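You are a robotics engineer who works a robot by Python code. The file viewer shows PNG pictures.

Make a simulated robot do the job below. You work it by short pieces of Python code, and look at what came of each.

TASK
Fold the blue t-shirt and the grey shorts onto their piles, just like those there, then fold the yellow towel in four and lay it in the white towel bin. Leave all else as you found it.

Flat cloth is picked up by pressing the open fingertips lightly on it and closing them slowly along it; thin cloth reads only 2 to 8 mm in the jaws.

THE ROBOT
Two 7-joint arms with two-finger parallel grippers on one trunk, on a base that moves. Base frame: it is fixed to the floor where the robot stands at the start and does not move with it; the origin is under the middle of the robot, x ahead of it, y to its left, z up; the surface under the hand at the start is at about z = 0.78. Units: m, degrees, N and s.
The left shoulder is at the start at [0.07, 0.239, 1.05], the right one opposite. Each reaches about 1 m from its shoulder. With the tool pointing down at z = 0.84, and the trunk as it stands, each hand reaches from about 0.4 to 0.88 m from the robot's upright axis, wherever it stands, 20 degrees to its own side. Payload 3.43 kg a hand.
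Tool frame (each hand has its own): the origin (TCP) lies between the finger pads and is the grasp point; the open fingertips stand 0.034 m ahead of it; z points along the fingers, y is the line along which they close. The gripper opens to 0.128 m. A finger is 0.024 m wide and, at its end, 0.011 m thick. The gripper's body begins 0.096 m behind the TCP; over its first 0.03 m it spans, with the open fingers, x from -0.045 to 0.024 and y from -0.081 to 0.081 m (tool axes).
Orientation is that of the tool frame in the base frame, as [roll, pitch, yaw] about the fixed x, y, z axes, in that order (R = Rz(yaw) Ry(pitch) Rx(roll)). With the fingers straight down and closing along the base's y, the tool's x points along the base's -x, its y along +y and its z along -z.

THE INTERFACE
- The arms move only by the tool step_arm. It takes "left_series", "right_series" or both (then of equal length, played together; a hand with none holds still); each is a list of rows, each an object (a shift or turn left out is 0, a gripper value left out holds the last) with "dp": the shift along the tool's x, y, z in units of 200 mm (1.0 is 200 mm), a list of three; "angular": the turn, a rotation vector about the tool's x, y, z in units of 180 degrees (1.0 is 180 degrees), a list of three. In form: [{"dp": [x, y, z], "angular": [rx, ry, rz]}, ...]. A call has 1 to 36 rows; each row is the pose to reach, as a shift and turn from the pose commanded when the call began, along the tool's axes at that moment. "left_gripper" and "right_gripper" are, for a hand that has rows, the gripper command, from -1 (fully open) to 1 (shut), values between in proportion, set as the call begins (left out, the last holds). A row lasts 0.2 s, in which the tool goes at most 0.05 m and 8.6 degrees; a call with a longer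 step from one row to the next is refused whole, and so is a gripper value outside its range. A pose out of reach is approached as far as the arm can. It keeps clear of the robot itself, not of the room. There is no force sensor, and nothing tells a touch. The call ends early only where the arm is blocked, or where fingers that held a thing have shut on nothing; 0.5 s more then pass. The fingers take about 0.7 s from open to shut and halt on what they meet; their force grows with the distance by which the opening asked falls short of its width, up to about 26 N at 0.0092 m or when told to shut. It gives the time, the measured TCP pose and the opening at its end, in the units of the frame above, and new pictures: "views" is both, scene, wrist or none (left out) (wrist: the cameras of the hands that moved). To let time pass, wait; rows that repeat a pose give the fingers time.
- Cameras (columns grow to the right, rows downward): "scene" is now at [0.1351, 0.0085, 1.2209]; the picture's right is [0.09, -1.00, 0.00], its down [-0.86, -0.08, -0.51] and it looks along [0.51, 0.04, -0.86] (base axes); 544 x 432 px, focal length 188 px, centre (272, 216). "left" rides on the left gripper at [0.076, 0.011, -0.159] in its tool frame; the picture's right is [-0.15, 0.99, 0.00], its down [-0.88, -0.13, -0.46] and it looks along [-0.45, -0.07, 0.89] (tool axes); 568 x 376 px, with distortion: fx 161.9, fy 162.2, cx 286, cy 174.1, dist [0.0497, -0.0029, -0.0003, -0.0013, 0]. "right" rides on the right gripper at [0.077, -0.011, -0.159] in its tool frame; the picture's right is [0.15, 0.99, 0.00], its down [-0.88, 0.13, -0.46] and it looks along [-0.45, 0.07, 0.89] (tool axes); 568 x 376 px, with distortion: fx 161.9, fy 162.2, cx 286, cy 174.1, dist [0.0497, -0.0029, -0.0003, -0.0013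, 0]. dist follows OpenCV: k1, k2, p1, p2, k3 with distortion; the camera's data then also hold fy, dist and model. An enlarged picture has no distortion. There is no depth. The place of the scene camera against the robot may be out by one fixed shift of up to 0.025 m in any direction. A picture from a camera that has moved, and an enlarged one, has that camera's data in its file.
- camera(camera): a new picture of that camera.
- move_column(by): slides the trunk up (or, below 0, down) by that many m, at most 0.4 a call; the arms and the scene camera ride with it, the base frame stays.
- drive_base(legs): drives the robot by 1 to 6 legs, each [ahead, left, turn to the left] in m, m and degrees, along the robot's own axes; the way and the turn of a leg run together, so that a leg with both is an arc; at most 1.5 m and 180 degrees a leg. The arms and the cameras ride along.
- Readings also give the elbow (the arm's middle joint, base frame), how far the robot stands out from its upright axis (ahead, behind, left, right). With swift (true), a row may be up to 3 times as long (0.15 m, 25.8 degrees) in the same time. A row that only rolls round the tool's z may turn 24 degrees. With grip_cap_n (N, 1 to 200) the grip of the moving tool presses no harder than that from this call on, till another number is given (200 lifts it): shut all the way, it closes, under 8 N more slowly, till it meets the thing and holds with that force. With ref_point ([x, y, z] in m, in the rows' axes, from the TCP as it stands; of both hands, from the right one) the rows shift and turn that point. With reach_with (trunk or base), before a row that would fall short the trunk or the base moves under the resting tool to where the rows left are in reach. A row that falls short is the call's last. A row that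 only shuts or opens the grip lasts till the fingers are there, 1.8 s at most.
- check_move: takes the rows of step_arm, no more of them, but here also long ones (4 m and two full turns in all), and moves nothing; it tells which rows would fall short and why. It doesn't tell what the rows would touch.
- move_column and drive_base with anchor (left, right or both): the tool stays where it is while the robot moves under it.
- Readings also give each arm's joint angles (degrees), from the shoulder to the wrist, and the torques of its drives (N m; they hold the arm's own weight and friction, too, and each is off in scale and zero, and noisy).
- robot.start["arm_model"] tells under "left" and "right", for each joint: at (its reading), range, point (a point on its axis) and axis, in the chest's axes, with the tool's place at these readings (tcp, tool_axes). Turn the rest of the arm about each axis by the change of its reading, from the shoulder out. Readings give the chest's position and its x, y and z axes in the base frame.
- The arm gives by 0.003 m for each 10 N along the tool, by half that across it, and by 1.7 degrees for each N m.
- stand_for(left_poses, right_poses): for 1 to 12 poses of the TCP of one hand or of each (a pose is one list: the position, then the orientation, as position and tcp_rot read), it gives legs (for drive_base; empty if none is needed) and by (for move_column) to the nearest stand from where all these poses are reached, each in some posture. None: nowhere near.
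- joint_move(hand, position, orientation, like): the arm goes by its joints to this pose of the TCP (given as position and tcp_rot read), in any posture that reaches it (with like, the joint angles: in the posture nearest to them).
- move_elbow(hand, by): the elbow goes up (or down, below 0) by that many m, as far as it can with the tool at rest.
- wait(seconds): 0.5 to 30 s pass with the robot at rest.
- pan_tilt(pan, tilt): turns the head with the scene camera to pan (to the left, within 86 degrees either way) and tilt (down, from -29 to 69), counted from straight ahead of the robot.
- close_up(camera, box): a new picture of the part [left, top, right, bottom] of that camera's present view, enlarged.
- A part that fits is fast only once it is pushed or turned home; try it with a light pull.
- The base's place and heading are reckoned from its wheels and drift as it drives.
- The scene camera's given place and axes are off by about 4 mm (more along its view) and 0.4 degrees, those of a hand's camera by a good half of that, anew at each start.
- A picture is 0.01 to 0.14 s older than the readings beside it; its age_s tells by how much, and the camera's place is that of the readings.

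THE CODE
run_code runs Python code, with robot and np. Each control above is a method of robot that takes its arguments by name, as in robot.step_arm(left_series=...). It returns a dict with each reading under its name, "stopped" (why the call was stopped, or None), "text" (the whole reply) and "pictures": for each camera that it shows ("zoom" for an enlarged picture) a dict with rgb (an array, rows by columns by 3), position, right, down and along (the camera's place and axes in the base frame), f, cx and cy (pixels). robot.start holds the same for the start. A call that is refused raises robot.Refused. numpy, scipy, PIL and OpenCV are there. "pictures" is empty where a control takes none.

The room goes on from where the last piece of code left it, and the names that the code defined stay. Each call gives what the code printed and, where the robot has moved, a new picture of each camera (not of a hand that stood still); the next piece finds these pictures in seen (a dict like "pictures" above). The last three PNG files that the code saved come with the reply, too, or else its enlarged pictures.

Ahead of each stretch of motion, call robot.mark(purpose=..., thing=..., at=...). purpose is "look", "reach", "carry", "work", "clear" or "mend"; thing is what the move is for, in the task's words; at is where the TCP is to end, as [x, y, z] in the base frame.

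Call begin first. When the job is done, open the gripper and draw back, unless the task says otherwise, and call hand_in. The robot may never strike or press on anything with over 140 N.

Request:
begin()

```text
The code runs in /workdir/runs/start0.
clock: 0.0
left_position: [0.5384, 0.4565, 1.0526]
left_tcp_rot: [-179.9, 0.0, -180.0]
left_width: 0.128
left_joint angles: [-26.6, 126.9, 34.4, 95.7, 122.5, -88.7, 24.7]
left_joint torques: [17.02, 14.11, 6.05, -3.45, 0.07, 0.1, -0.28]
left_elbow: [0.216, 0.571, 1.281]
right_position: [0.5124, -0.101, 0.9511]
right_tcp_rot: [-179.9, -0.1, 179.9]
right_width: 0.128
right_joint angles: [102.6, 30.7, -83.4, 113.5, -74.9, 97.4, -95.5]
right_joint torques: [22.51, -1.89, 10.86, -3.52, 0.57, 0.13, -0.36]
right_elbow: [0.445, -0.43, 1.137]
trunk travel left (down, up): [-0.53, 0.41]
robot x, y, heading: [0.0003, 0.0034, -0.1]
stands out: [0.59, 0.3, 0.66, 0.5]
chest position: [0.0039, 0.0011, 1.0491]
chest axes: [[1.0, 0.0, -0.0037], [0.0, 1.0, -0.001], [0.0037, 0.001, 1.0]]
head pan, tilt: [5.1, 59.3]
at 0 s; pictures: scene, right, left
```

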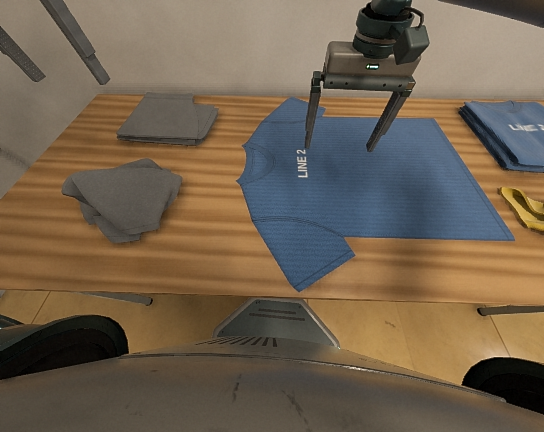

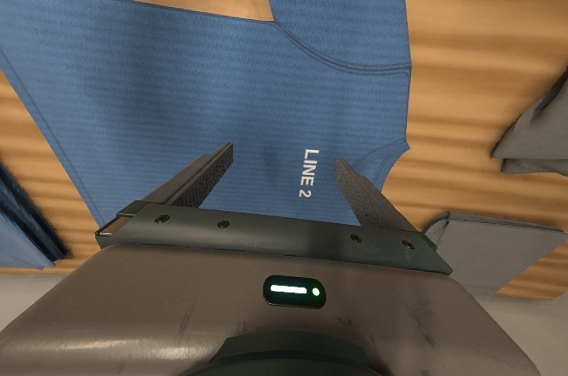

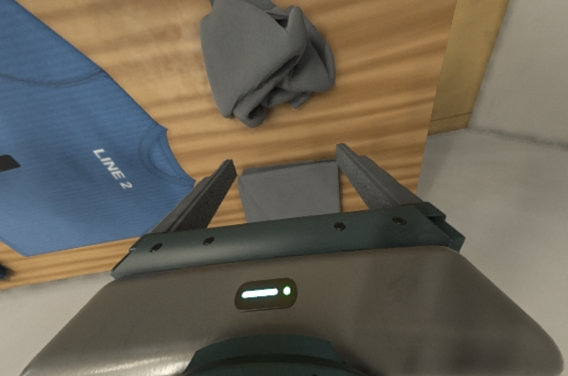

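```python
from PIL import Image
import json
print(robot.start.keys())
for k,v in robot.start.items():
    if k not in ('pictures','text'): print(k, v)
for k,p in robot.start['pictures'].items():
    print(k,{a:b for a,b in p.items() if a!='rgb'})
def save(p,name,scale=1):
    im=Image.fromarray(p['rgb'])
    if scale!=1: im=im.resize((int(im.width*scale),int(im.height*scale)),Image.LANCZOS)
    im.save(name)
z1=robot.close_up(camera='scene',box=[50,80,240,230])['pictures']['zoom']
z2=robot.close_up(camera='scene',box=[424,80,544,240])['pictures']['zoom']
z3=robot.close_up(camera='scene',box=[220,70,544,310])['pictures']['zoom']
print(z1['rgb'].shape,{a:b for a,b in z1.items() if a!='rgb'})
```

```text
dict_keys(['stopped', 'text', 'clock', 'left_position', 'left_tcp_rot', 'left_width', 'left_joint angles', 'left_joint torques', 'left_elbow', 'right_position', 'right_tcp_rot', 'right_width', 'right_joint angles', 'right_joint torques', 'right_elbow', 'trunk travel left (down, up)', 'robot x, y, heading', 'stands out', 'chest position', 'chest axes', 'head pan, tilt', 'pictures', 'arm_model'])
stopped None
clock 0.0
left_position [0.5384, 0.4565, 1.0526]
left_tcp_rot [-179.9, 0.0, -180.0]
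left_width 0.128
left_joint angles [-26.6, 126.9, 34.4, 95.7, 122.5, -88.7, 24.7]
left_joint torques [17.02, 14.11, 6.05, -3.45, 0.07, 0.1, -0.28]
left_elbow [0.216, 0.571, 1.281]
right_position [0.5124, -0.101, 0.9511]
right_tcp_rot [-179.9, -0.1, 179.9]
right_width 0.128
right_joint angles [102.6, 30.7, -83.4, 113.5, -74.9, 97.4, -95.5]
right_joint torques [22.51, -1.89, 10.86, -3.52, 0.57, 0.13, -0.36]
right_elbow [0.445, -0.43, 1.137]
trunk travel left (down, up) [-0.53, 0.41]
robot x, y, heading [0.0003, 0.0034, -0.1]
stands out [0.59, 0.3, 0.66, 0.5]
chest position [0.0039, 0.0011, 1.0491]
chest axes [[1.0, 0.0, -0.0037], [0.0, 1.0, -0.001], [0.0037, 0.001, 1.0]]
head pan, tilt [5.1, 59.3]
arm_model {'left': {'at': [-26.62, 126.91, 34.35, 95.7, 122.49, -88.67, 24.66], 'range': [[-66.0, 170.0], [-23.0, 147.0], [-147.0, 147.0], [2.0, 144.0], [-164.0, 164.0], [-115.0, 115.0], [-172.0, 172.0]], 'point': [[0.0661, 0.1622, 0.0008], [0.0661, 0.2383, 0.0009], [0.1004, 0.341, 0.0701], [0.2112, 0.5696, 0.2329], [0.3208, 0.5495, 0.2486], [0.5289, 0.4542, 0.2447], [0.5292, 0.4542, 0.1897]], 'axis': [[0.0, -1.0, -0.001], [0.8957, 0.0005, -0.4447], [-0.2671, -0.799, -0.5388], [0.2119, 0.4967, -0.8416], [-0.9089, 0.4167, 0.0171], [-0.4168, -0.909, -0.0032], [-0.0069, -0.0004, 1.0]], 'slides': [False, False, False, False, False, False, False], 'tcp': [0.5305, 0.4543, 0.0087], 'tool_axes': [[-1.0, -0.0005, -0.0069], [-0.0005, 1.0, 0.0004], [0.0069, 0.0004, -1.0]]}, 'right': {'at': [102.59, 30.65, -83.38, 113.52, -74.9, 97.44, -95.45], 'range': [[-66.0, 170.0], [-23.0, 147.0], [-147.0, 147.0], [2.0, 144.0], [-164.0, 164.0], [-115.0, 115.0], [-172.0, 172.0]], 'point': [[0.0661, -0.1644, 0.0004], [0.0661, -0.2405, 0.0004], [0.1739, -0.3061, 0.0248], [0.4407, -0.4312, 0.0892], [0.4822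, -0.329, 0.1119], [0.5038, -0.1031, 0.1419], [0.5042, -0.1031, 0.0869]], 'axis': [[0.0, -1.0, -0.001], [0.2217, 0.001, -0.9751], [0.8389, -0.5101, 0.1902], [-0.2775, -0.1001, 0.9555], [0.0947, 0.9869, 0.1309], [-0.9953, 0.0964, -0.0063], [0.0064, 0.0007, -1.0]], 'slides': [False, False, False, False, False, False, False], 'tcp': [0.5053, -0.103, -0.0941], 'tool_axes': [[-1.0, 0.0014, -0.0064], [0.0014, 1.0, 0.0007], [0.0064, 0.0007, -1.0]]}}
scene {'position': array([0.1351, 0.0085, 1.2209]), 'right': array([ 8.95e-02, -9.96e-01,  7.00e-04]), 'down': array([-0.8582, -0.0775, -0.5074]), 'along': array([ 0.5054,  0.0448, -0.8617]), 'f': 188.3, 'cx': 272.0, 'cy': 216.0, 'age_s': 0.042}
right {'position': array([ 0.4352, -0.1121,  1.112 ]), 'right': array([-0.1447,  0.9894, -0.0016]), 'down': array([0.8808, 0.1296, 0.4554]), 'along': array([ 0.4508,  0.0645, -0.8903]), 'f': 161.9, 'cx': 286.0, 'cy': 174.1, 'fy': 162.2, 'dist': array([ 0.0497, -0.0029, -0.0003, -0.0013,  0.    ]), 'model': 'radial', 'age_s': 0.043}
left {'position': array([0.4616, 0.4687, 1.2123]), 'right': array([ 0.1461,  0.9893, -0.0017]), 'down': array([ 0.8805, -0.1293,  0.4561]), 'along': array([ 0.451 , -0.0681, -0.8899]), 'f': 161.9, 'cx': 286.0, 'cy': 174.1, 'fy': 162.2, 'dist': array([ 0.0497, -0.0029, -0.0003, -0.0013,  0.    ]), 'model': 'radial', 'age_s': 0.049}
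(432, 544, 3) {'position': array([0.1351, 0.0085, 1.2209]), 'right': array([ 8.95e-02, -9.96e-01,  7.00e-04]), 'down': array([-0.8582, -0.0775, -0.5074]), 'along': array([ 0.5054,  0.0448, -0.8617]), 'f': 539.0, 'cx': 635.6, 'cy': 390.7, 'age_s': 0.042}
at 0 s; pictures: 002_zoom.png, 003_zoom.png, 004_zoom.png
```

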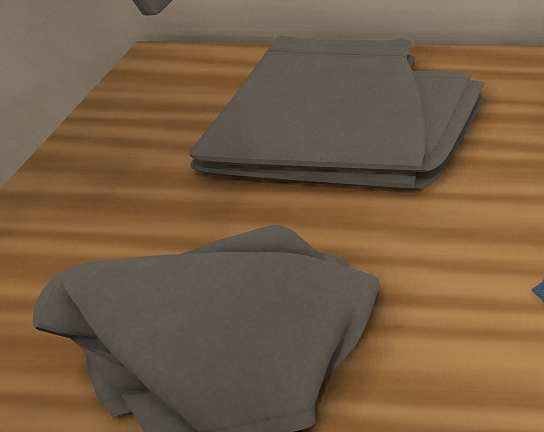

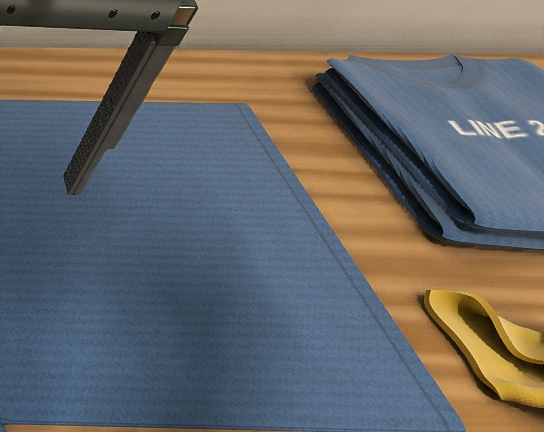

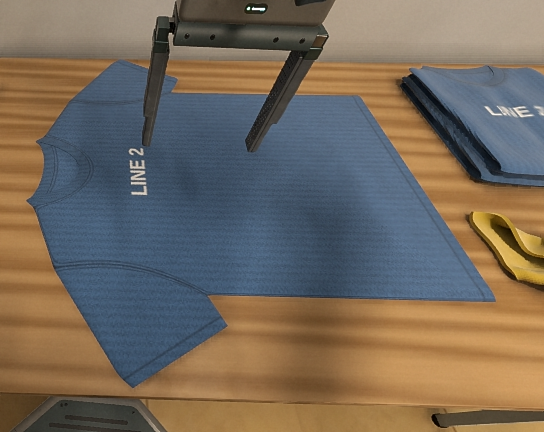

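```python
robot.mark(purpose='look',thing='the piles, yellow towel and towel bin',at=[0.5124,-0.101,0.9511])
r=robot.pan_tilt(pan=-50,tilt=42)
sR=r['pictures']['scene']
print({a:b for a,b in sR.items() if a!='rgb'})
save(sR,'sR.png',2)
```

```text
{'position': array([ 0.1211, -0.0776,  1.249 ]), 'right': array([-0.7651, -0.6439,  0.0035]), 'down': array([-0.4337,  0.5113, -0.7419]), 'along': array([ 0.4759, -0.5692, -0.6705]), 'f': 188.3, 'cx': 272.0, 'cy': 216.0, 'age_s': 0.057}
at 2 s; pictures: scene, sR.png
```

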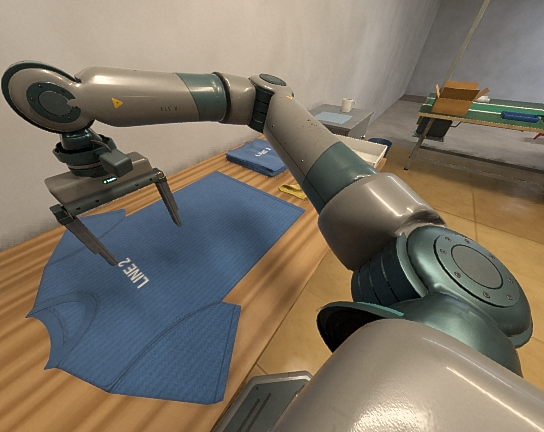

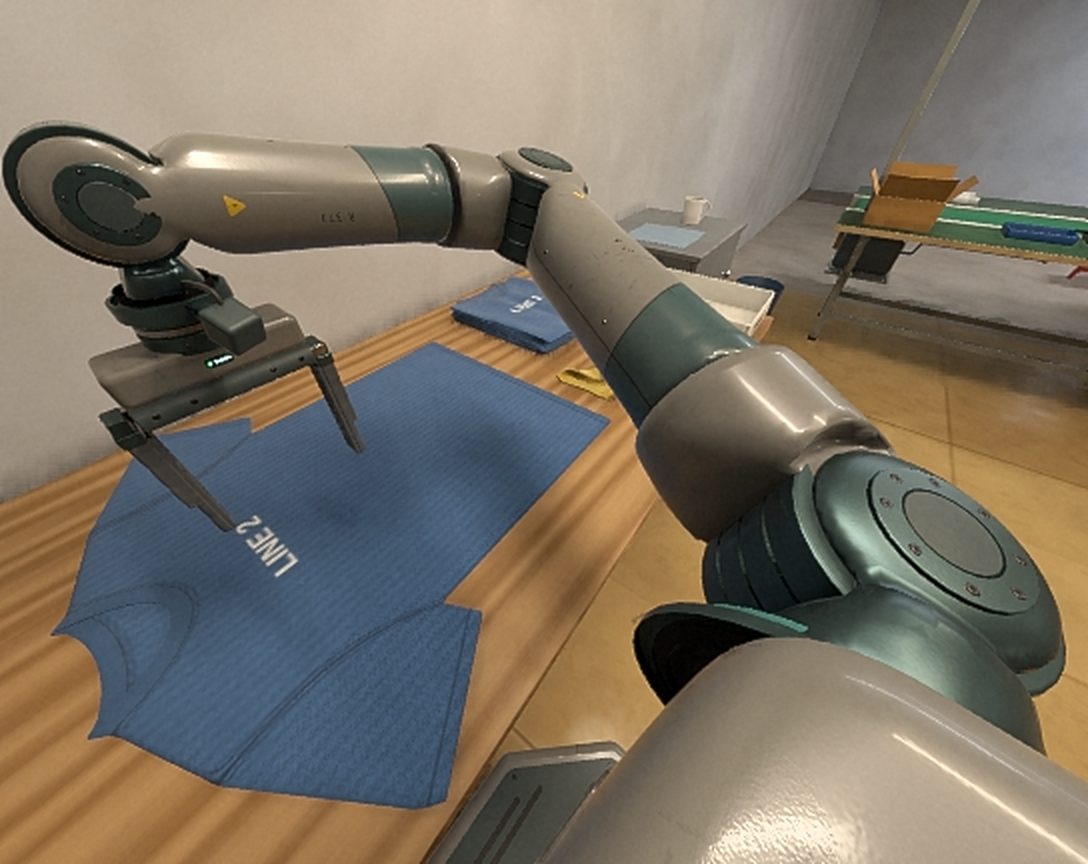

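```python
import cv2
from PIL import ImageDraw
from scipy.spatial.transform import Rotation as Rot
def ray(p,u,v):
    if 'dist' in p and p.get('dist') is not None:
        K=np.array([[p['f'],0,p['cx']],[0,p.get('fy',p['f']),p['cy']],[0,0,1.]])
        xy=cv2.undistortPoints(np.array([[[u,v]]],float),K,np.array(p['dist']))[0,0]
    else: xy=[(u-p['cx'])/p['f'],(v-p['cy'])/p['f']]
    return np.array(p['right'])*xy[0]+np.array(p['down'])*xy[1]+np.array(p['along'])
def bp(p,u,v,z=0.78):
    d=ray(p,u,v); o=np.array(p['position']); return o+d*(z-o[2])/d[2]
def proj(p,P):
    P=np.asarray(P,float); d=P-np.array(p['position'])
    Z=d@np.array(p['along']); x=d@np.array(p['right'])/Z; y=d@np.array(p['down'])/Z
    if 'dist' in p and p.get('dist') is not None:
        k1,k2,p1,p2,k3=p['dist']; r2=x*x+y*y; s=1+k1*r2+k2*r2*r2+k3*r2**3
        x,y=x*s+2*p1*x*y+p2*(r2+2*x*x), y*s+p1*(r2+2*y*y)+2*p2*x*y
        Z=np.where(r2>9,-1,Z)
    u=p['cx']+p['f']*x; v=p['cy']+p.get('fy',p['f'])*y
    return np.where(Z>0.01,u,-1e4),np.where(Z>0.01,v,-1e4)
def top(p,xr,yr,z=0.78,res=0.0015,grid=0.1,name=None):
    xs=np.arange(xr[1],xr[0],-res); ys=np.arange(yr[1],yr[0],-res)
    X,Y=np.meshgrid(xs,ys,indexing='ij')
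    u,v=proj(p,np.stack([X,Y,np.full_like(X,z)],-1))
    im=cv2.remap(p['rgb'],u.astype(np.float32),v.astype(np.float32),cv2.INTER_CUBIC)
    im=Image.fromarray(im); d=ImageDraw.Draw(im,'RGBA')
    if grid:
        for x in np.arange(np.ceil(xr[0]/grid)*grid,xr[1],grid):
            r=(xr[1]-x)/res; d.line([(0,r),(im.width,r)],fill=(255,255,255,70)); d.text((2,r),'%.2f'%x,fill=(255,255,0,255))
        for y in np.arange(np.ceil(yr[0]/grid)*grid,yr[1],grid):
            c=(yr[1]-y)/res; d.line([(c,0),(c,im.height)],fill=(255,255,255,70)); d.text((c+2,2),'%.2f'%y,fill=(255,255,0,255))
    if name: im.save(name)
    return im
def tri(obs):
    A=np.zeros((3,3));b=np.zeros(3)
    for p,u,v in obs:
        d=ray(p,u,v);d/=np.linalg.norm(d);M=np.eye(3)-np.outer(d,d);A+=M;b+=M@np.array(p['position'])
    P=np.linalg.solve(A,b)
    return P,[np.round(np.array(proj(p,P))-[u,v],1) for p,u,v in obs]
S0=robot.start['pictures']
top(S0['scene'],(0.15,1.15),(-1.2,0.95),name='t0.png',res=0.0018)
top(S0['right'],(0.15,1.15),(-1.2,0.95),name='t1.png',res=0.0018)
top(S0['left'],(0.15,1.15),(-1.2,0.95),name='t2.png',res=0.0018)
```

```text
at 2 s; pictures: t0.png, t1.png, t2.png
```

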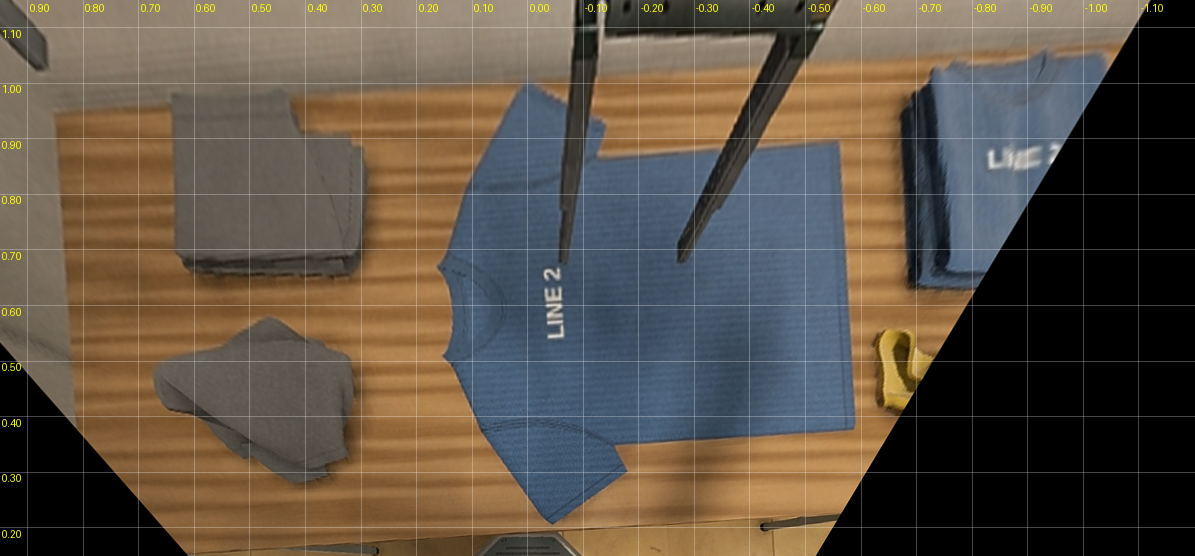

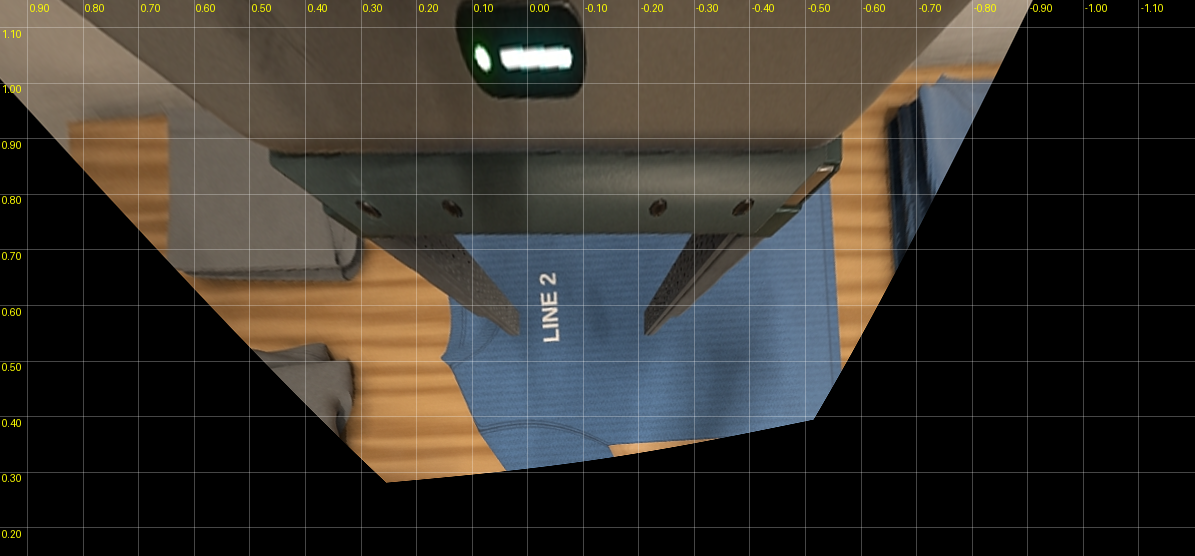

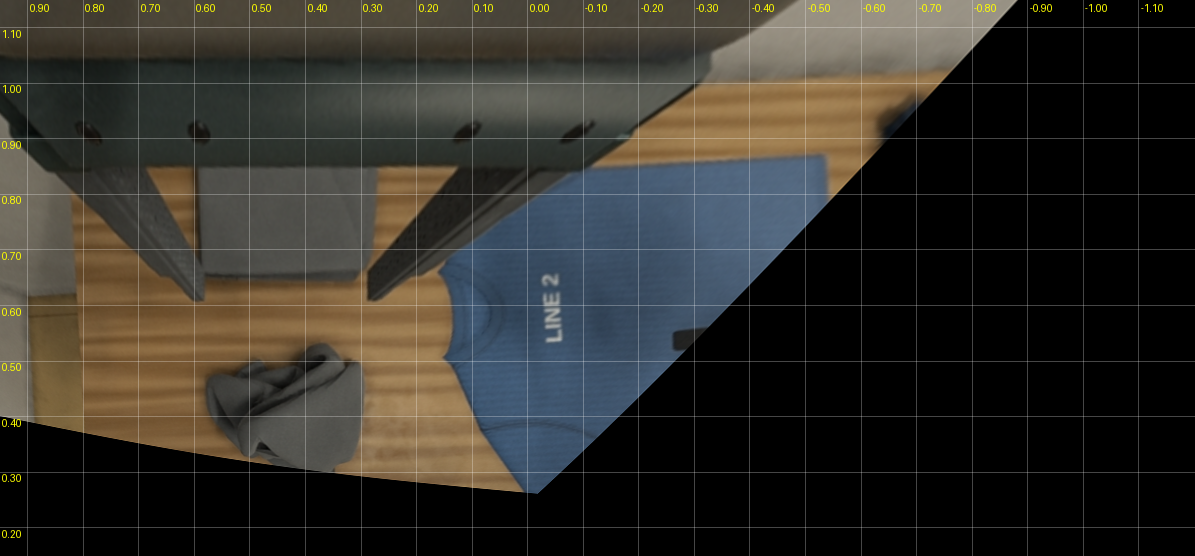

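```python
def zoom(cam,box,name=None,scale=1):
    p=robot.close_up(camera=cam,box=[int(b) for b in box])['pictures']['zoom']
    if name: save(p,name,scale)
    return p
zp=zoom('scene',[215,125,305,195],'a.png',2)
zq=zoom('scene',[270,120,400,220],'b.png',2)
zs=zoom('left',[190,0,370,130],'c.png',2)
```

```text
at 2 s; pictures: a.png, b.png, c.png
```

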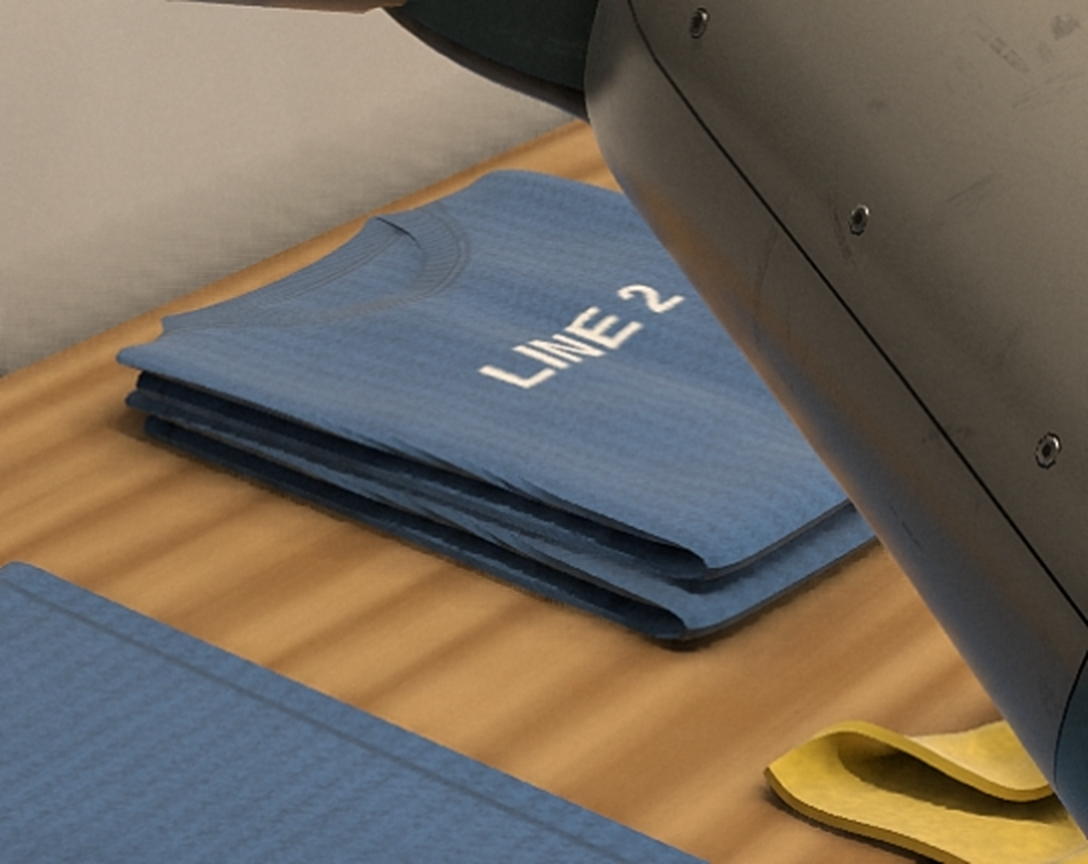

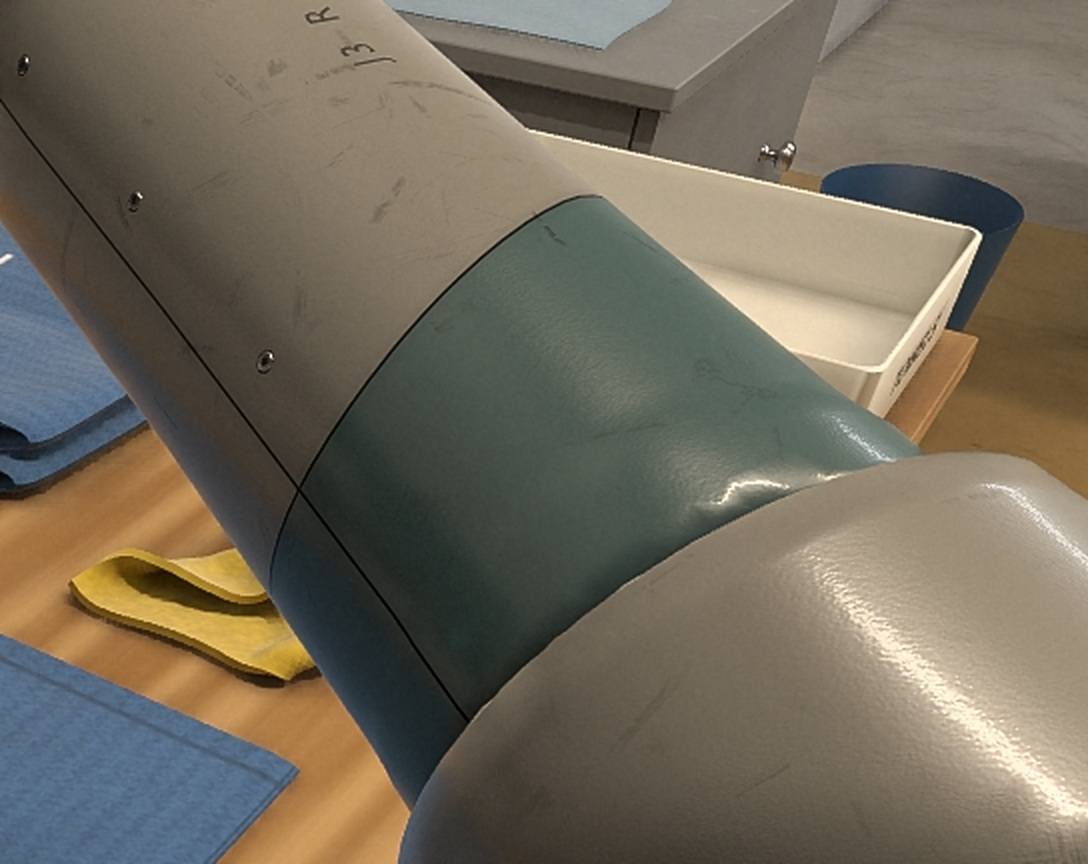

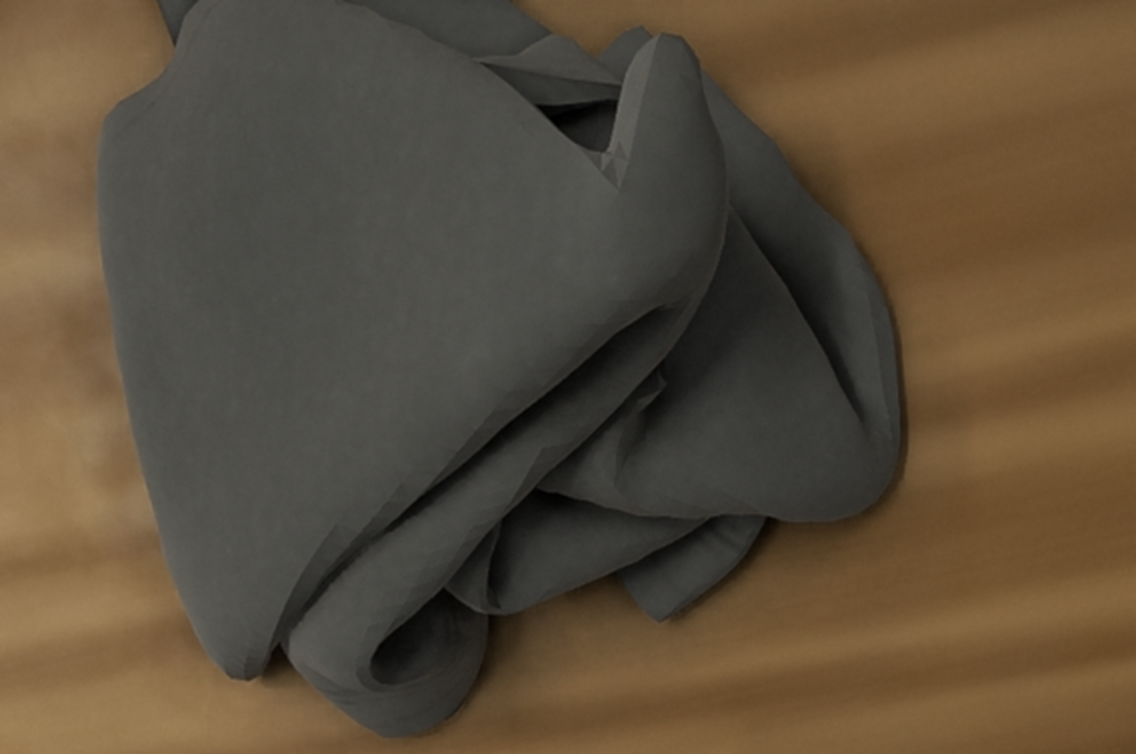

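```python
zr=zoom('right',[280,110,430,210],'a.png',2)
zl=zoom('left',[70,110,220,210],'b.png',2)
zg=zoom('left',[225,140,360,230],'c.png',2)
```

```text
at 2 s; pictures: a.png, b.png, c.png
```

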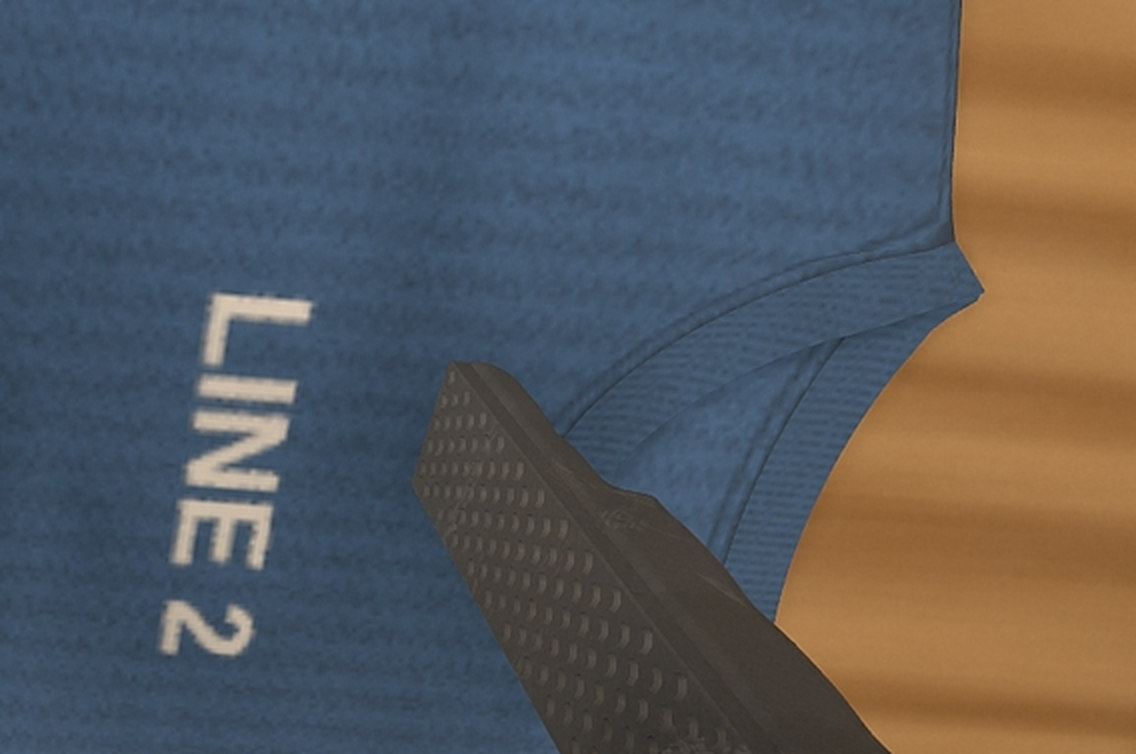

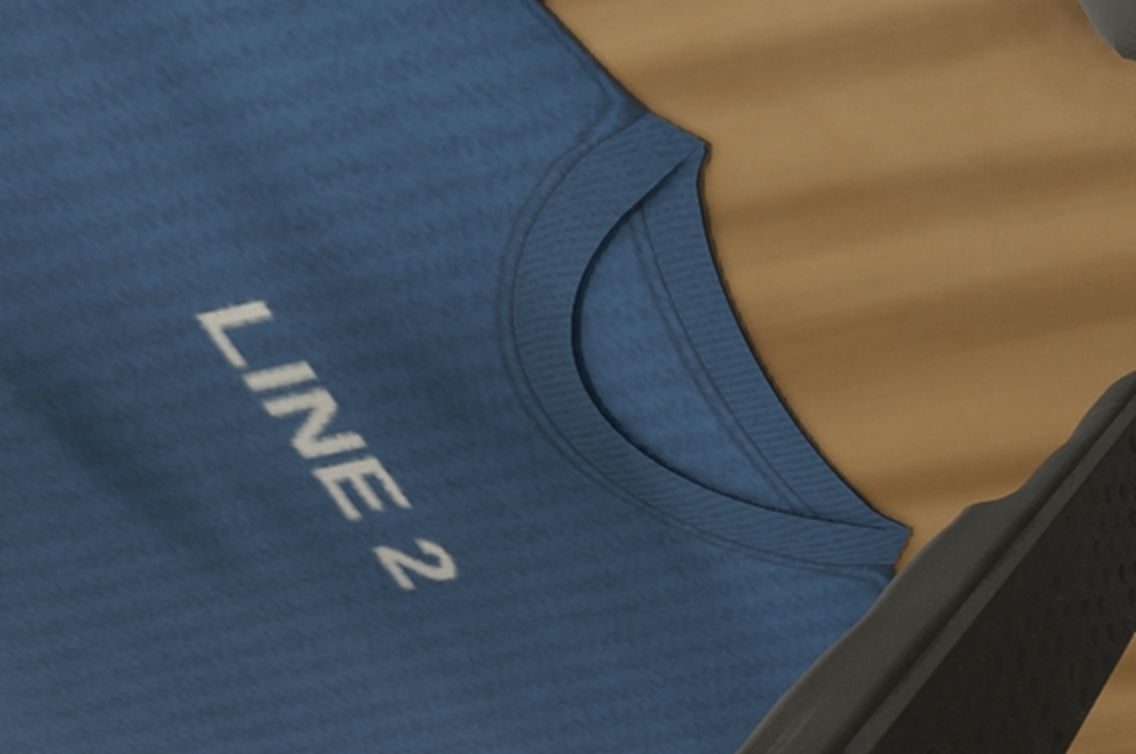

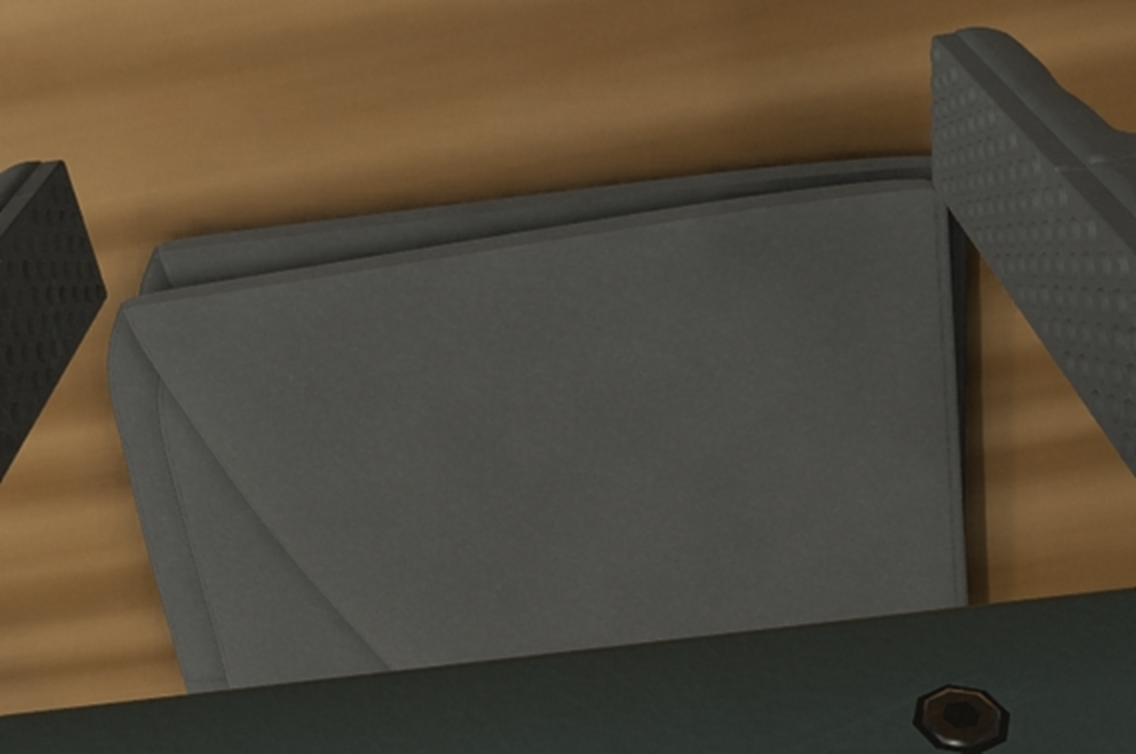

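```python
def h(u): return (u+0.5)/2-0.5
pairs={'Ltop':((313,302),(263,300)),'Lbot':((209,292),(196,315)),'collar':((984,291),(709,146)),'2bot':((161,652),(408,591)),'colbase':((956,240),(650,112))}
PT={}
for k,(a,b) in pairs.items():
    P,e=tri([(zr,h(a[0]),h(a[1])),(zl,h(b[0]),h(b[1]))]); PT[k]=P; print(k,P.round(4),e, np.round(proj(z3,P),1))
zc=zoom('scene',[10,230,190,380],'a.png',2)
for k,P in PT.items(): print(k,np.round(np.array(proj(zc,P))*2+0.5,1))
save(z3,'b.png',2)
```

```text
Ltop [ 0.5357 -0.0273  0.7837] [array([-0.1,  0.4]), array([-0.2, -0.3])] [126.2 194.5]
Lbot [ 0.5375 -0.0564  0.7826] [array([-0.1,  0.5]), array([-0.2, -0.4])] [142.2 195.2]
collar [0.5067 0.1574 0.7822] [array([-0.9,  1.9]), array([-0.5, -1.7])] [ 23.6 200.1]
2bot [ 0.6586 -0.0476  0.7827] [array([-0.1,  0.2]), array([-0. , -0.2])] [137.9 149.7]
colbase [0.4936 0.1428 0.7822] [array([-0.5,  1. ]), array([-0.3, -0.9])] [ 30.3 206.3]
Ltop [742.8 351.1]
Lbot [809.4 303.1]
collar [195.9 814.6]
2bot [685.3 171.8]
colbase [261.3 804.1]
at 2 s; pictures: a.png, b.png
```

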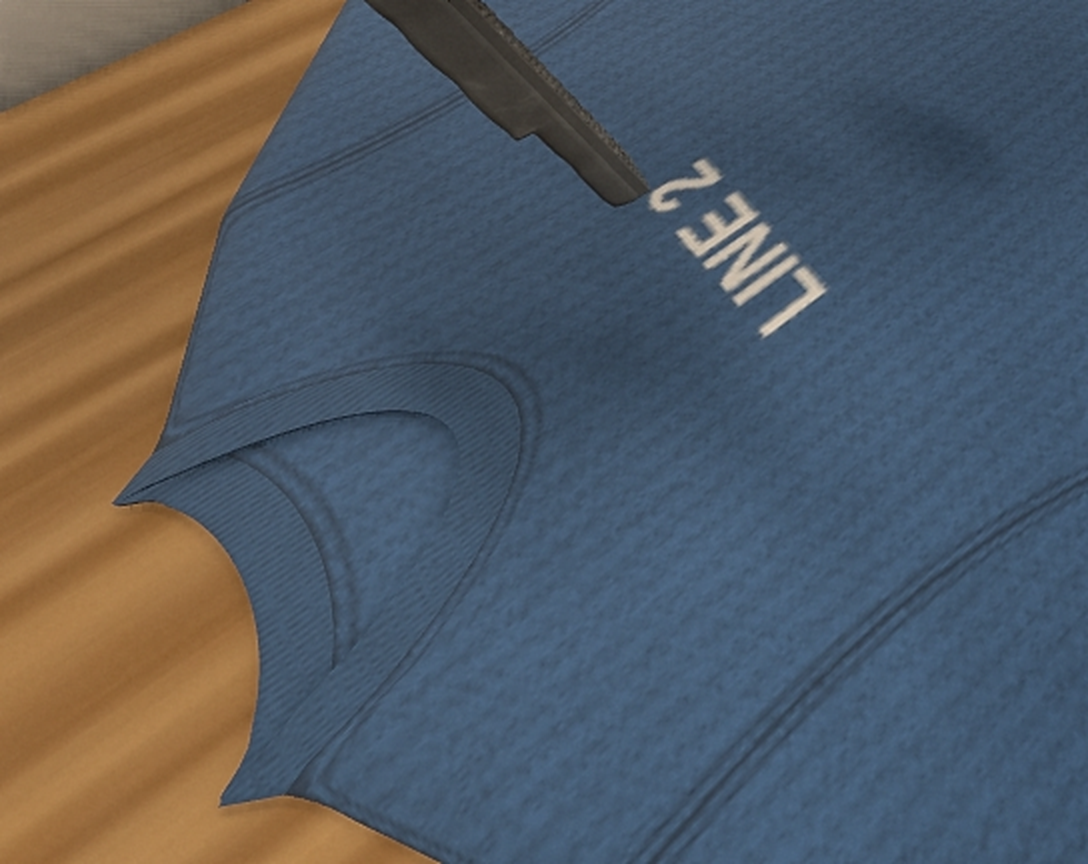

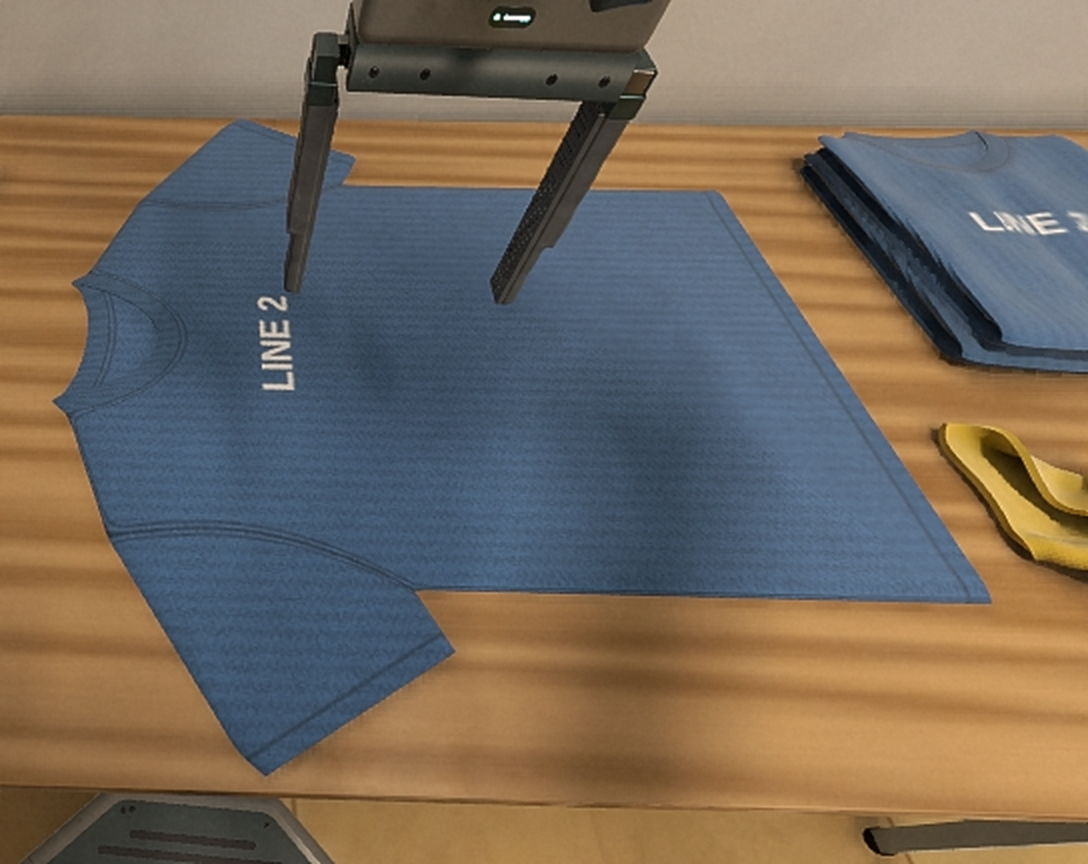

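```python
from scipy.optimize import least_squares
oc={'Ltop':(766,338),'Lbot':(827,290),'collar':(221,805),'2bot':(704,159),'colbase':(287,795)}
o3={'Ltop':(263,391),'Lbot':(293,392),'collar':(53,402),'2bot':(286,296),'colbase':(71,415)}
def shifted(p,s):
    q=dict(p); q['position']=np.array(p['position'])+s; return q
def res(s):
    out=[]
    for p,o in ((zc,oc),(z3,o3)):
        for k,(u,v) in o.items():
            out+=list((np.array(proj(shifted(p,s),PT[k]))-[h(u),h(v)])/p['f']*500)
    return np.array(out)
f=least_squares(res,np.zeros(3)); print(f.x,res(f.x).round(1))
SH=f.x
q3=shifted(z3,SH)
sh={'collarN':(53,402),'collarF':(72,283),'shN':(109,537),'shF':(141,203),'slvN1':(267,775),'slvN2':(454,651),'pitN':(417,590),'hemN':(991,603),'hemF':(720,192),'pitF':(341,185),'slvF1':(240,120),'slvF2':(355,159)}
SP={k:bp(q3,h(u),h(v),0.782) for k,(u,v) in sh.items()}
for k,P in SP.items(): print(k,P.round(3))
qs=shifted(S0['scene'],SH)
for u,v in [(0,289),(100,291.5),(400,301),(540,305),(97,95),(300,98),(450,99.5)]: print((u,v),bp(qs,u,v,0.78).round(3))
top(shifted(zp,SH),(0.5,1.1),(-1.1,-0.5),z=0.815,res=0.0008,grid=0.05,name='a.png')
top(q3,(0.5,1.1),(-1.1,-0.5),z=0.815,res=0.0008,grid=0.05,name='b.png')
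top(S0['right'],(0.5,1.1),(-1.1,-0.5),z=0.815,res=0.0008,grid=0.05,name='c.png')
```

```text
[ 0.0071982   0.00885686 -0.0067221 ] [-1.2  0.6  1.3  0.6 -0.9 -1.2 -0.4  0.7 -1.  -1.4  0.4  0.   2.2  0.4
  1.3  0.5  0.1  3.1 -2.1  0.1]
collarN [0.507 0.159 0.782]
collarF [0.665 0.169 0.782]
shN [0.376 0.09  0.782]
shF [0.805 0.115 0.782]
slvN1 [ 0.212 -0.036  0.782]
slvN2 [ 0.306 -0.166  0.782]
pitN [ 0.352 -0.145  0.782]
hemN [ 0.379 -0.565  0.782]
hemF [ 0.885 -0.542  0.782]
pitF [ 0.859 -0.111  0.782]
slvF1 [0.988 0.011 0.782]
slvF2 [ 0.914 -0.13   0.782]
(0, 289) [0.16  0.613 0.78 ]
(100, 291.5) [0.175 0.394 0.78 ]
(400, 301) [ 0.214 -0.248  0.78 ]
(540, 305) [ 0.232 -0.539  0.78 ]
(97, 95) [0.931 0.843 0.78 ]
(300, 98) [ 0.986 -0.026  0.78 ]
(450, 99.5) [ 1.032 -0.656  0.78 ]
at 2 s; pictures: a.png, b.png, c.png
```

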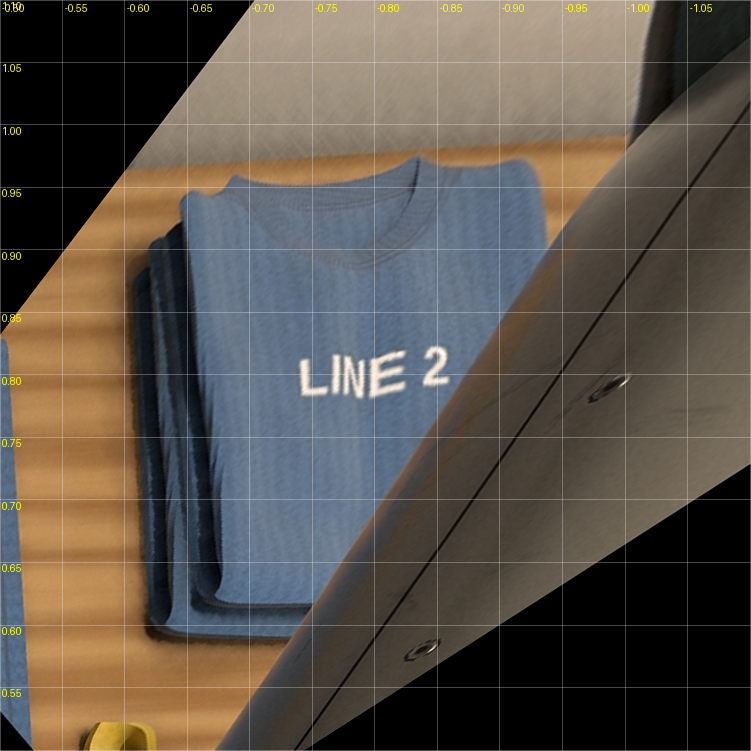

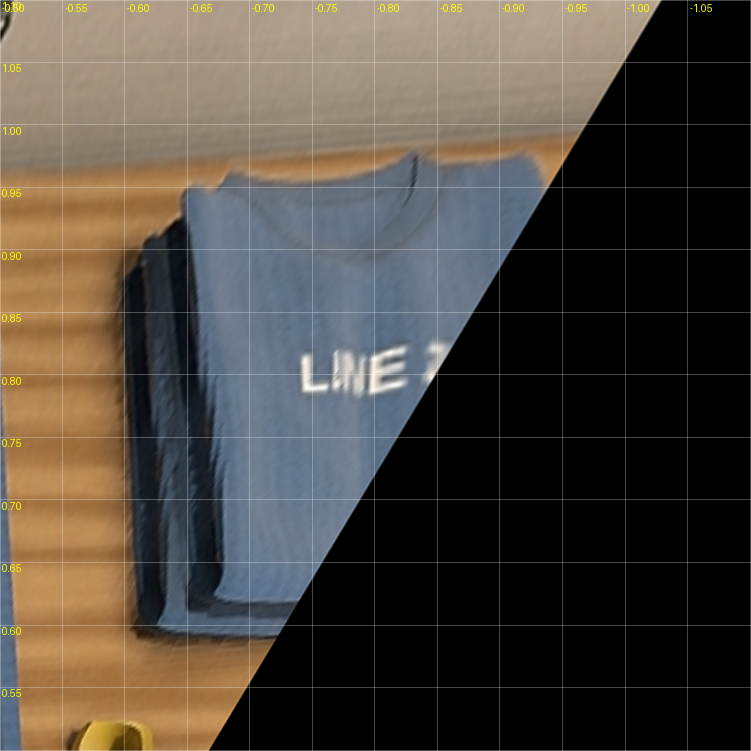

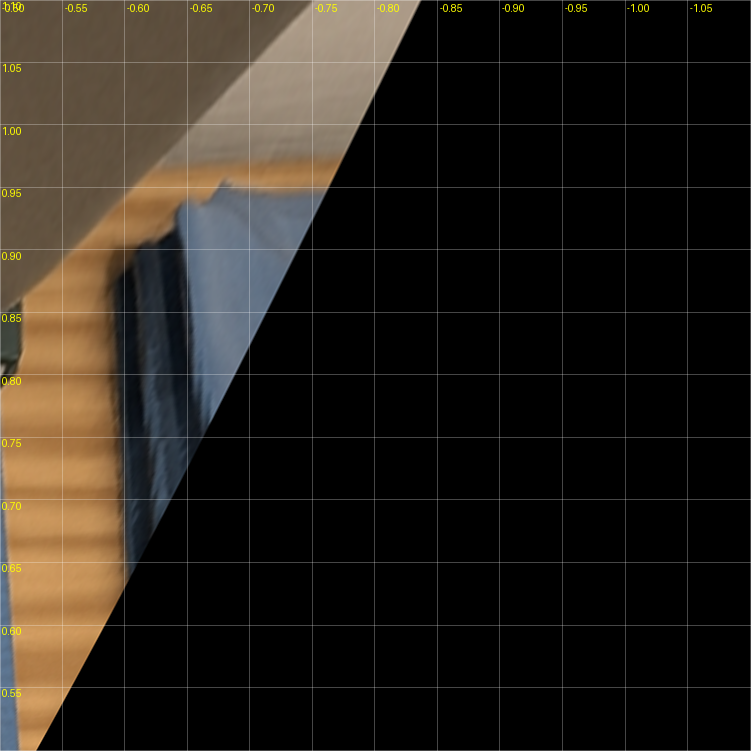

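```python
TH=np.radians(3.65)
RT=Rot.from_euler('z',TH).as_matrix()
def W(a,b,z): return RT@np.array([a,b,z],float)      # table frame -> base frame
def T(P): return RT.T@np.asarray(P,float)
for k,P in SP.items(): print(k,T(P).round(3))
print('feet',T(bp(qs,480,311,0.0)).round(3),T(bp(qs,150,301,0.0)).round(3))
for z in (0.15,0.25,0.3): print('base front',z,[bp(qs,u,v,z)[:2].round(3) for u,v in [(255,298),(300,299),(213,337),(340,348)]])
def Rtool(yaw,lean=(0,0)):
    # fingers down; yaw = heading of the tool's x in the table frame (180 = camera toward robot); lean: fingertips swing toward +a, +b (deg)
    R=Rot.from_euler('xyz',[180,0,yaw],degrees=True).as_matrix()
    L=Rot.from_rotvec(np.radians([lean[1],-lean[0],0])).as_matrix()
    return RT@L@R
state={}; cmd={}
def upd(r,sync=()):
    for k,v in r.items():
        if k not in ('pictures','text'): state[k]=v
    for hd in sync:
        cmd[hd]=meas(hd)
    return r
def meas(hd): return np.array(state[hd+'_position'],float),Rot.from_euler('xyz',state[hd+'_tcp_rot'],degrees=True).as_matrix()
upd(robot.start); upd(r,('left','right'))
def rel(hd,poses,base=None):
    p0,R0=base or cmd[hd]
    return [{'dp':list(map(float,R0.T@(p-p0)/0.2)),'angular':list(map(float,Rot.from_matrix(R0.T@R).as_rotvec()/np.pi))} for p,R in poses]
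from scipy.ndimage import gaussian_filter1d
from scipy.spatial.transform import Slerp
def plan(wps,v=0.04,w=7.5,smooth=0.02,ease=True):
    # wps: {hand:[(p,R),...]}, same number of waypoints per hand; gives evenly paced rows with rounded corners
    hs=list(wps); full={hd:[cmd[hd]]+list(wps[hd]) for hd in hs}; n=len(full[hs[0]])
    vs=np.broadcast_to(v,(n-1,))
    seg=[max(max(np.linalg.norm(full[hd][i+1][0]-full[hd][i][0])/vs[i],np.degrees(Rot.from_matrix(full[hd][i][1].T@full[hd][i+1][1]).magnitude())/w) for hd in hs)+1e-4 for i in range(n-1)]
    t=np.r_[0,np.cumsum(seg)]; Tt=t[-1]
    N=int(np.ceil(Tt+(1.0 if ease and Tt>2 else 0)-1e-3)); N=max(N,1)
    if ease and Tt>2:
        sp=np.ones(N); sp[0]=sp[-1]=0.5; tt=np.cumsum(sp)/sp.sum()*Tt
    else: tt=np.arange(1,N+1)/N*Tt
    tt=np.clip(tt,0,Tt); out={}
    td=np.linspace(0,Tt,600)
    for hd in hs:
        P=np.array([x[0] for x in full[hd]]); Pd=np.stack([np.interp(td,t,P[:,k]) for k in range(3)],1)
        if smooth and n>2:
            sg=min(smooth/np.max(vs)/(Tt/599),100)
            ext=np.vstack([2*Pd[0]-Pd[:0:-1],Pd,2*Pd[-1]-Pd[-2::-1]])
            Pd=gaussian_filter1d(ext,sg,axis=0)[599:1199]
        sl=Slerp(t,Rot.from_matrix([x[1] for x in full[hd]]))
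        out[hd]=[(np.array([np.interp(x,td,Pd[:,k]) for k in range(3)]),sl(x).as_matrix()) for x in tt]
    return out
def gval(wd): return float(np.clip(1-2*wd/0.128,-1,1))
def show():
    for hd in ('left','right'):
        p,R=meas(hd); print(hd,'T',T(p).round(4),'err mm',(T(p-cmd[hd][0])*1000).round(1),'deg',round(np.degrees(Rot.from_matrix(R.T@cmd[hd][1]).magnitude()),1),'w',state[hd+'_width'],'q',state[hd+'_joint angles'],'elb',T(state[hd+'_elbow']).round(2))
    print('t',state['clock'],'stopped',state['stopped'],'base',state['robot x, y, heading'],'chest',state['chest position'])
def play(rows,grip=None,views='none',**kw):
    hs=list(rows); N=len(rows[hs[0]]); k=0; r=None
    nch=int(np.ceil(N/36)); size=int(np.ceil(N/nch))
    while k<N:
        a={}
        for hd in hs:
            a[hd+'_series']=rel(hd,rows[hd][k:k+size])
            if grip and hd in grip and k==0: a[hd+'_gripper']=gval(grip[hd])
        if views!='none' and k+size>=N: a['views']=views
        r=upd(robot.step_arm(**a,**kw))
        for hd in hs: cmd[hd]=rows[hd][min(k+size,N)-1]
        if r['stopped']:
            print('STOPPED',r['stopped']); print(r['text']); upd(r,hs); return r
        k+=size
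    return r
def go(wps,grip=None,v=0.04,w=7.5,smooth=0.02,views='none',ease=True,**kw):
    return play(plan(wps,v,w,smooth,ease),grip,views,**kw)
def check(wps):
    a={hd+'_series':rel(hd,wps[hd]) for hd in wps}
    return robot.check_move(**a)['text']
def grip(g,n=1,**kw): return play({hd:[cmd[hd]]*n for hd in g},g,**kw)
def rpy(R): return list(map(float,Rot.from_matrix(R).as_euler('xyz',degrees=True)))
def cam(c):
    p=robot.camera(camera=c)['pictures'][c]
    return fix(p) if c=='scene' else p
def fix(p):
    hd=np.radians(state['robot x, y, heading'][2]); return shifted(p,Rot.from_euler('z',hd).apply(SH))
def szoom(box,name=None,scale=2): return fix(zoom('scene',box,name,scale))
def inT(p):
    q=dict(p)
    for k in ('position','right','down','along'): q[k]=T(p[k])
    return q
def topT(p,ar,br,z=0.782,res=0.001,grid=0.05,name='a.png'): return top(inT(p),ar,br,z,res,grid,name)
print(Rtool(180).round(2)); show()
print(robot.stand_for(left_poses=[list(W(0.455,0.065,0.815))+rpy(Rtool(90)),list(W(0.72,0.065,1.09))+rpy(Rtool(90))],right_poses=[list(W(0.455,-0.573,0.815))+rpy(Rtool(270)),list(W(0.72,-0.573,1.09))+rpy(Rtool(270))])['text'])
```

```text
collarN [0.517 0.126 0.782]
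collarF [0.674 0.127 0.782]
shN [0.381 0.066 0.782]
shF [0.81  0.064 0.782]
slvN1 [ 0.209 -0.049  0.782]
slvN2 [ 0.295 -0.185  0.782]
pitN [ 0.342 -0.167  0.782]
hemN [ 0.342 -0.588  0.782]
hemF [ 0.849 -0.597  0.782]
pitF [ 0.851 -0.165  0.782]
slvF1 [ 0.986 -0.052  0.782]
slvF2 [ 0.904 -0.187  0.782]
feet [ 0.253 -1.191  0.   ] [0.256 0.731 0.   ]
base front 0.15 [array([0.264, 0.117]), array([ 0.28 , -0.117]), array([0.076, 0.292]), array([ 0.086, -0.305])]
base front 0.25 [array([0.252, 0.107]), array([ 0.267, -0.105]), array([0.082, 0.267]), array([ 0.092, -0.275])]
base front 0.3 [array([0.247, 0.103]), array([ 0.261, -0.098]), array([0.085, 0.254]), array([ 0.094, -0.26 ])]
[[-1.   -0.06 -0.  ]
 [-0.06  1.    0.  ]
 [ 0.    0.   -1.  ]]
left T [0.5667 0.4212 1.0523] err mm [0. 0. 0.] deg 0.0 w 0.128 q [-26.7, 126.9, 34.4, 95.6, 122.5, -88.7, 24.6] elb [0.25 0.56 1.28]
right T [ 0.5051 -0.1335  0.9513] err mm [0. 0. 0.] deg 0.0 w 0.128 q [102.6, 30.6, -83.4, 113.4, -74.8, 97.5, -95.5] elb [ 0.42 -0.46  1.14]
t 1.6 stopped None base [0.0003, 0.0034, -0.1] chest [0.0039, 0.0011, 1.0491]
legs: [[0.15, 0.0, 0.0]]
by: 0.2
at 2 s; pictures: scene
```

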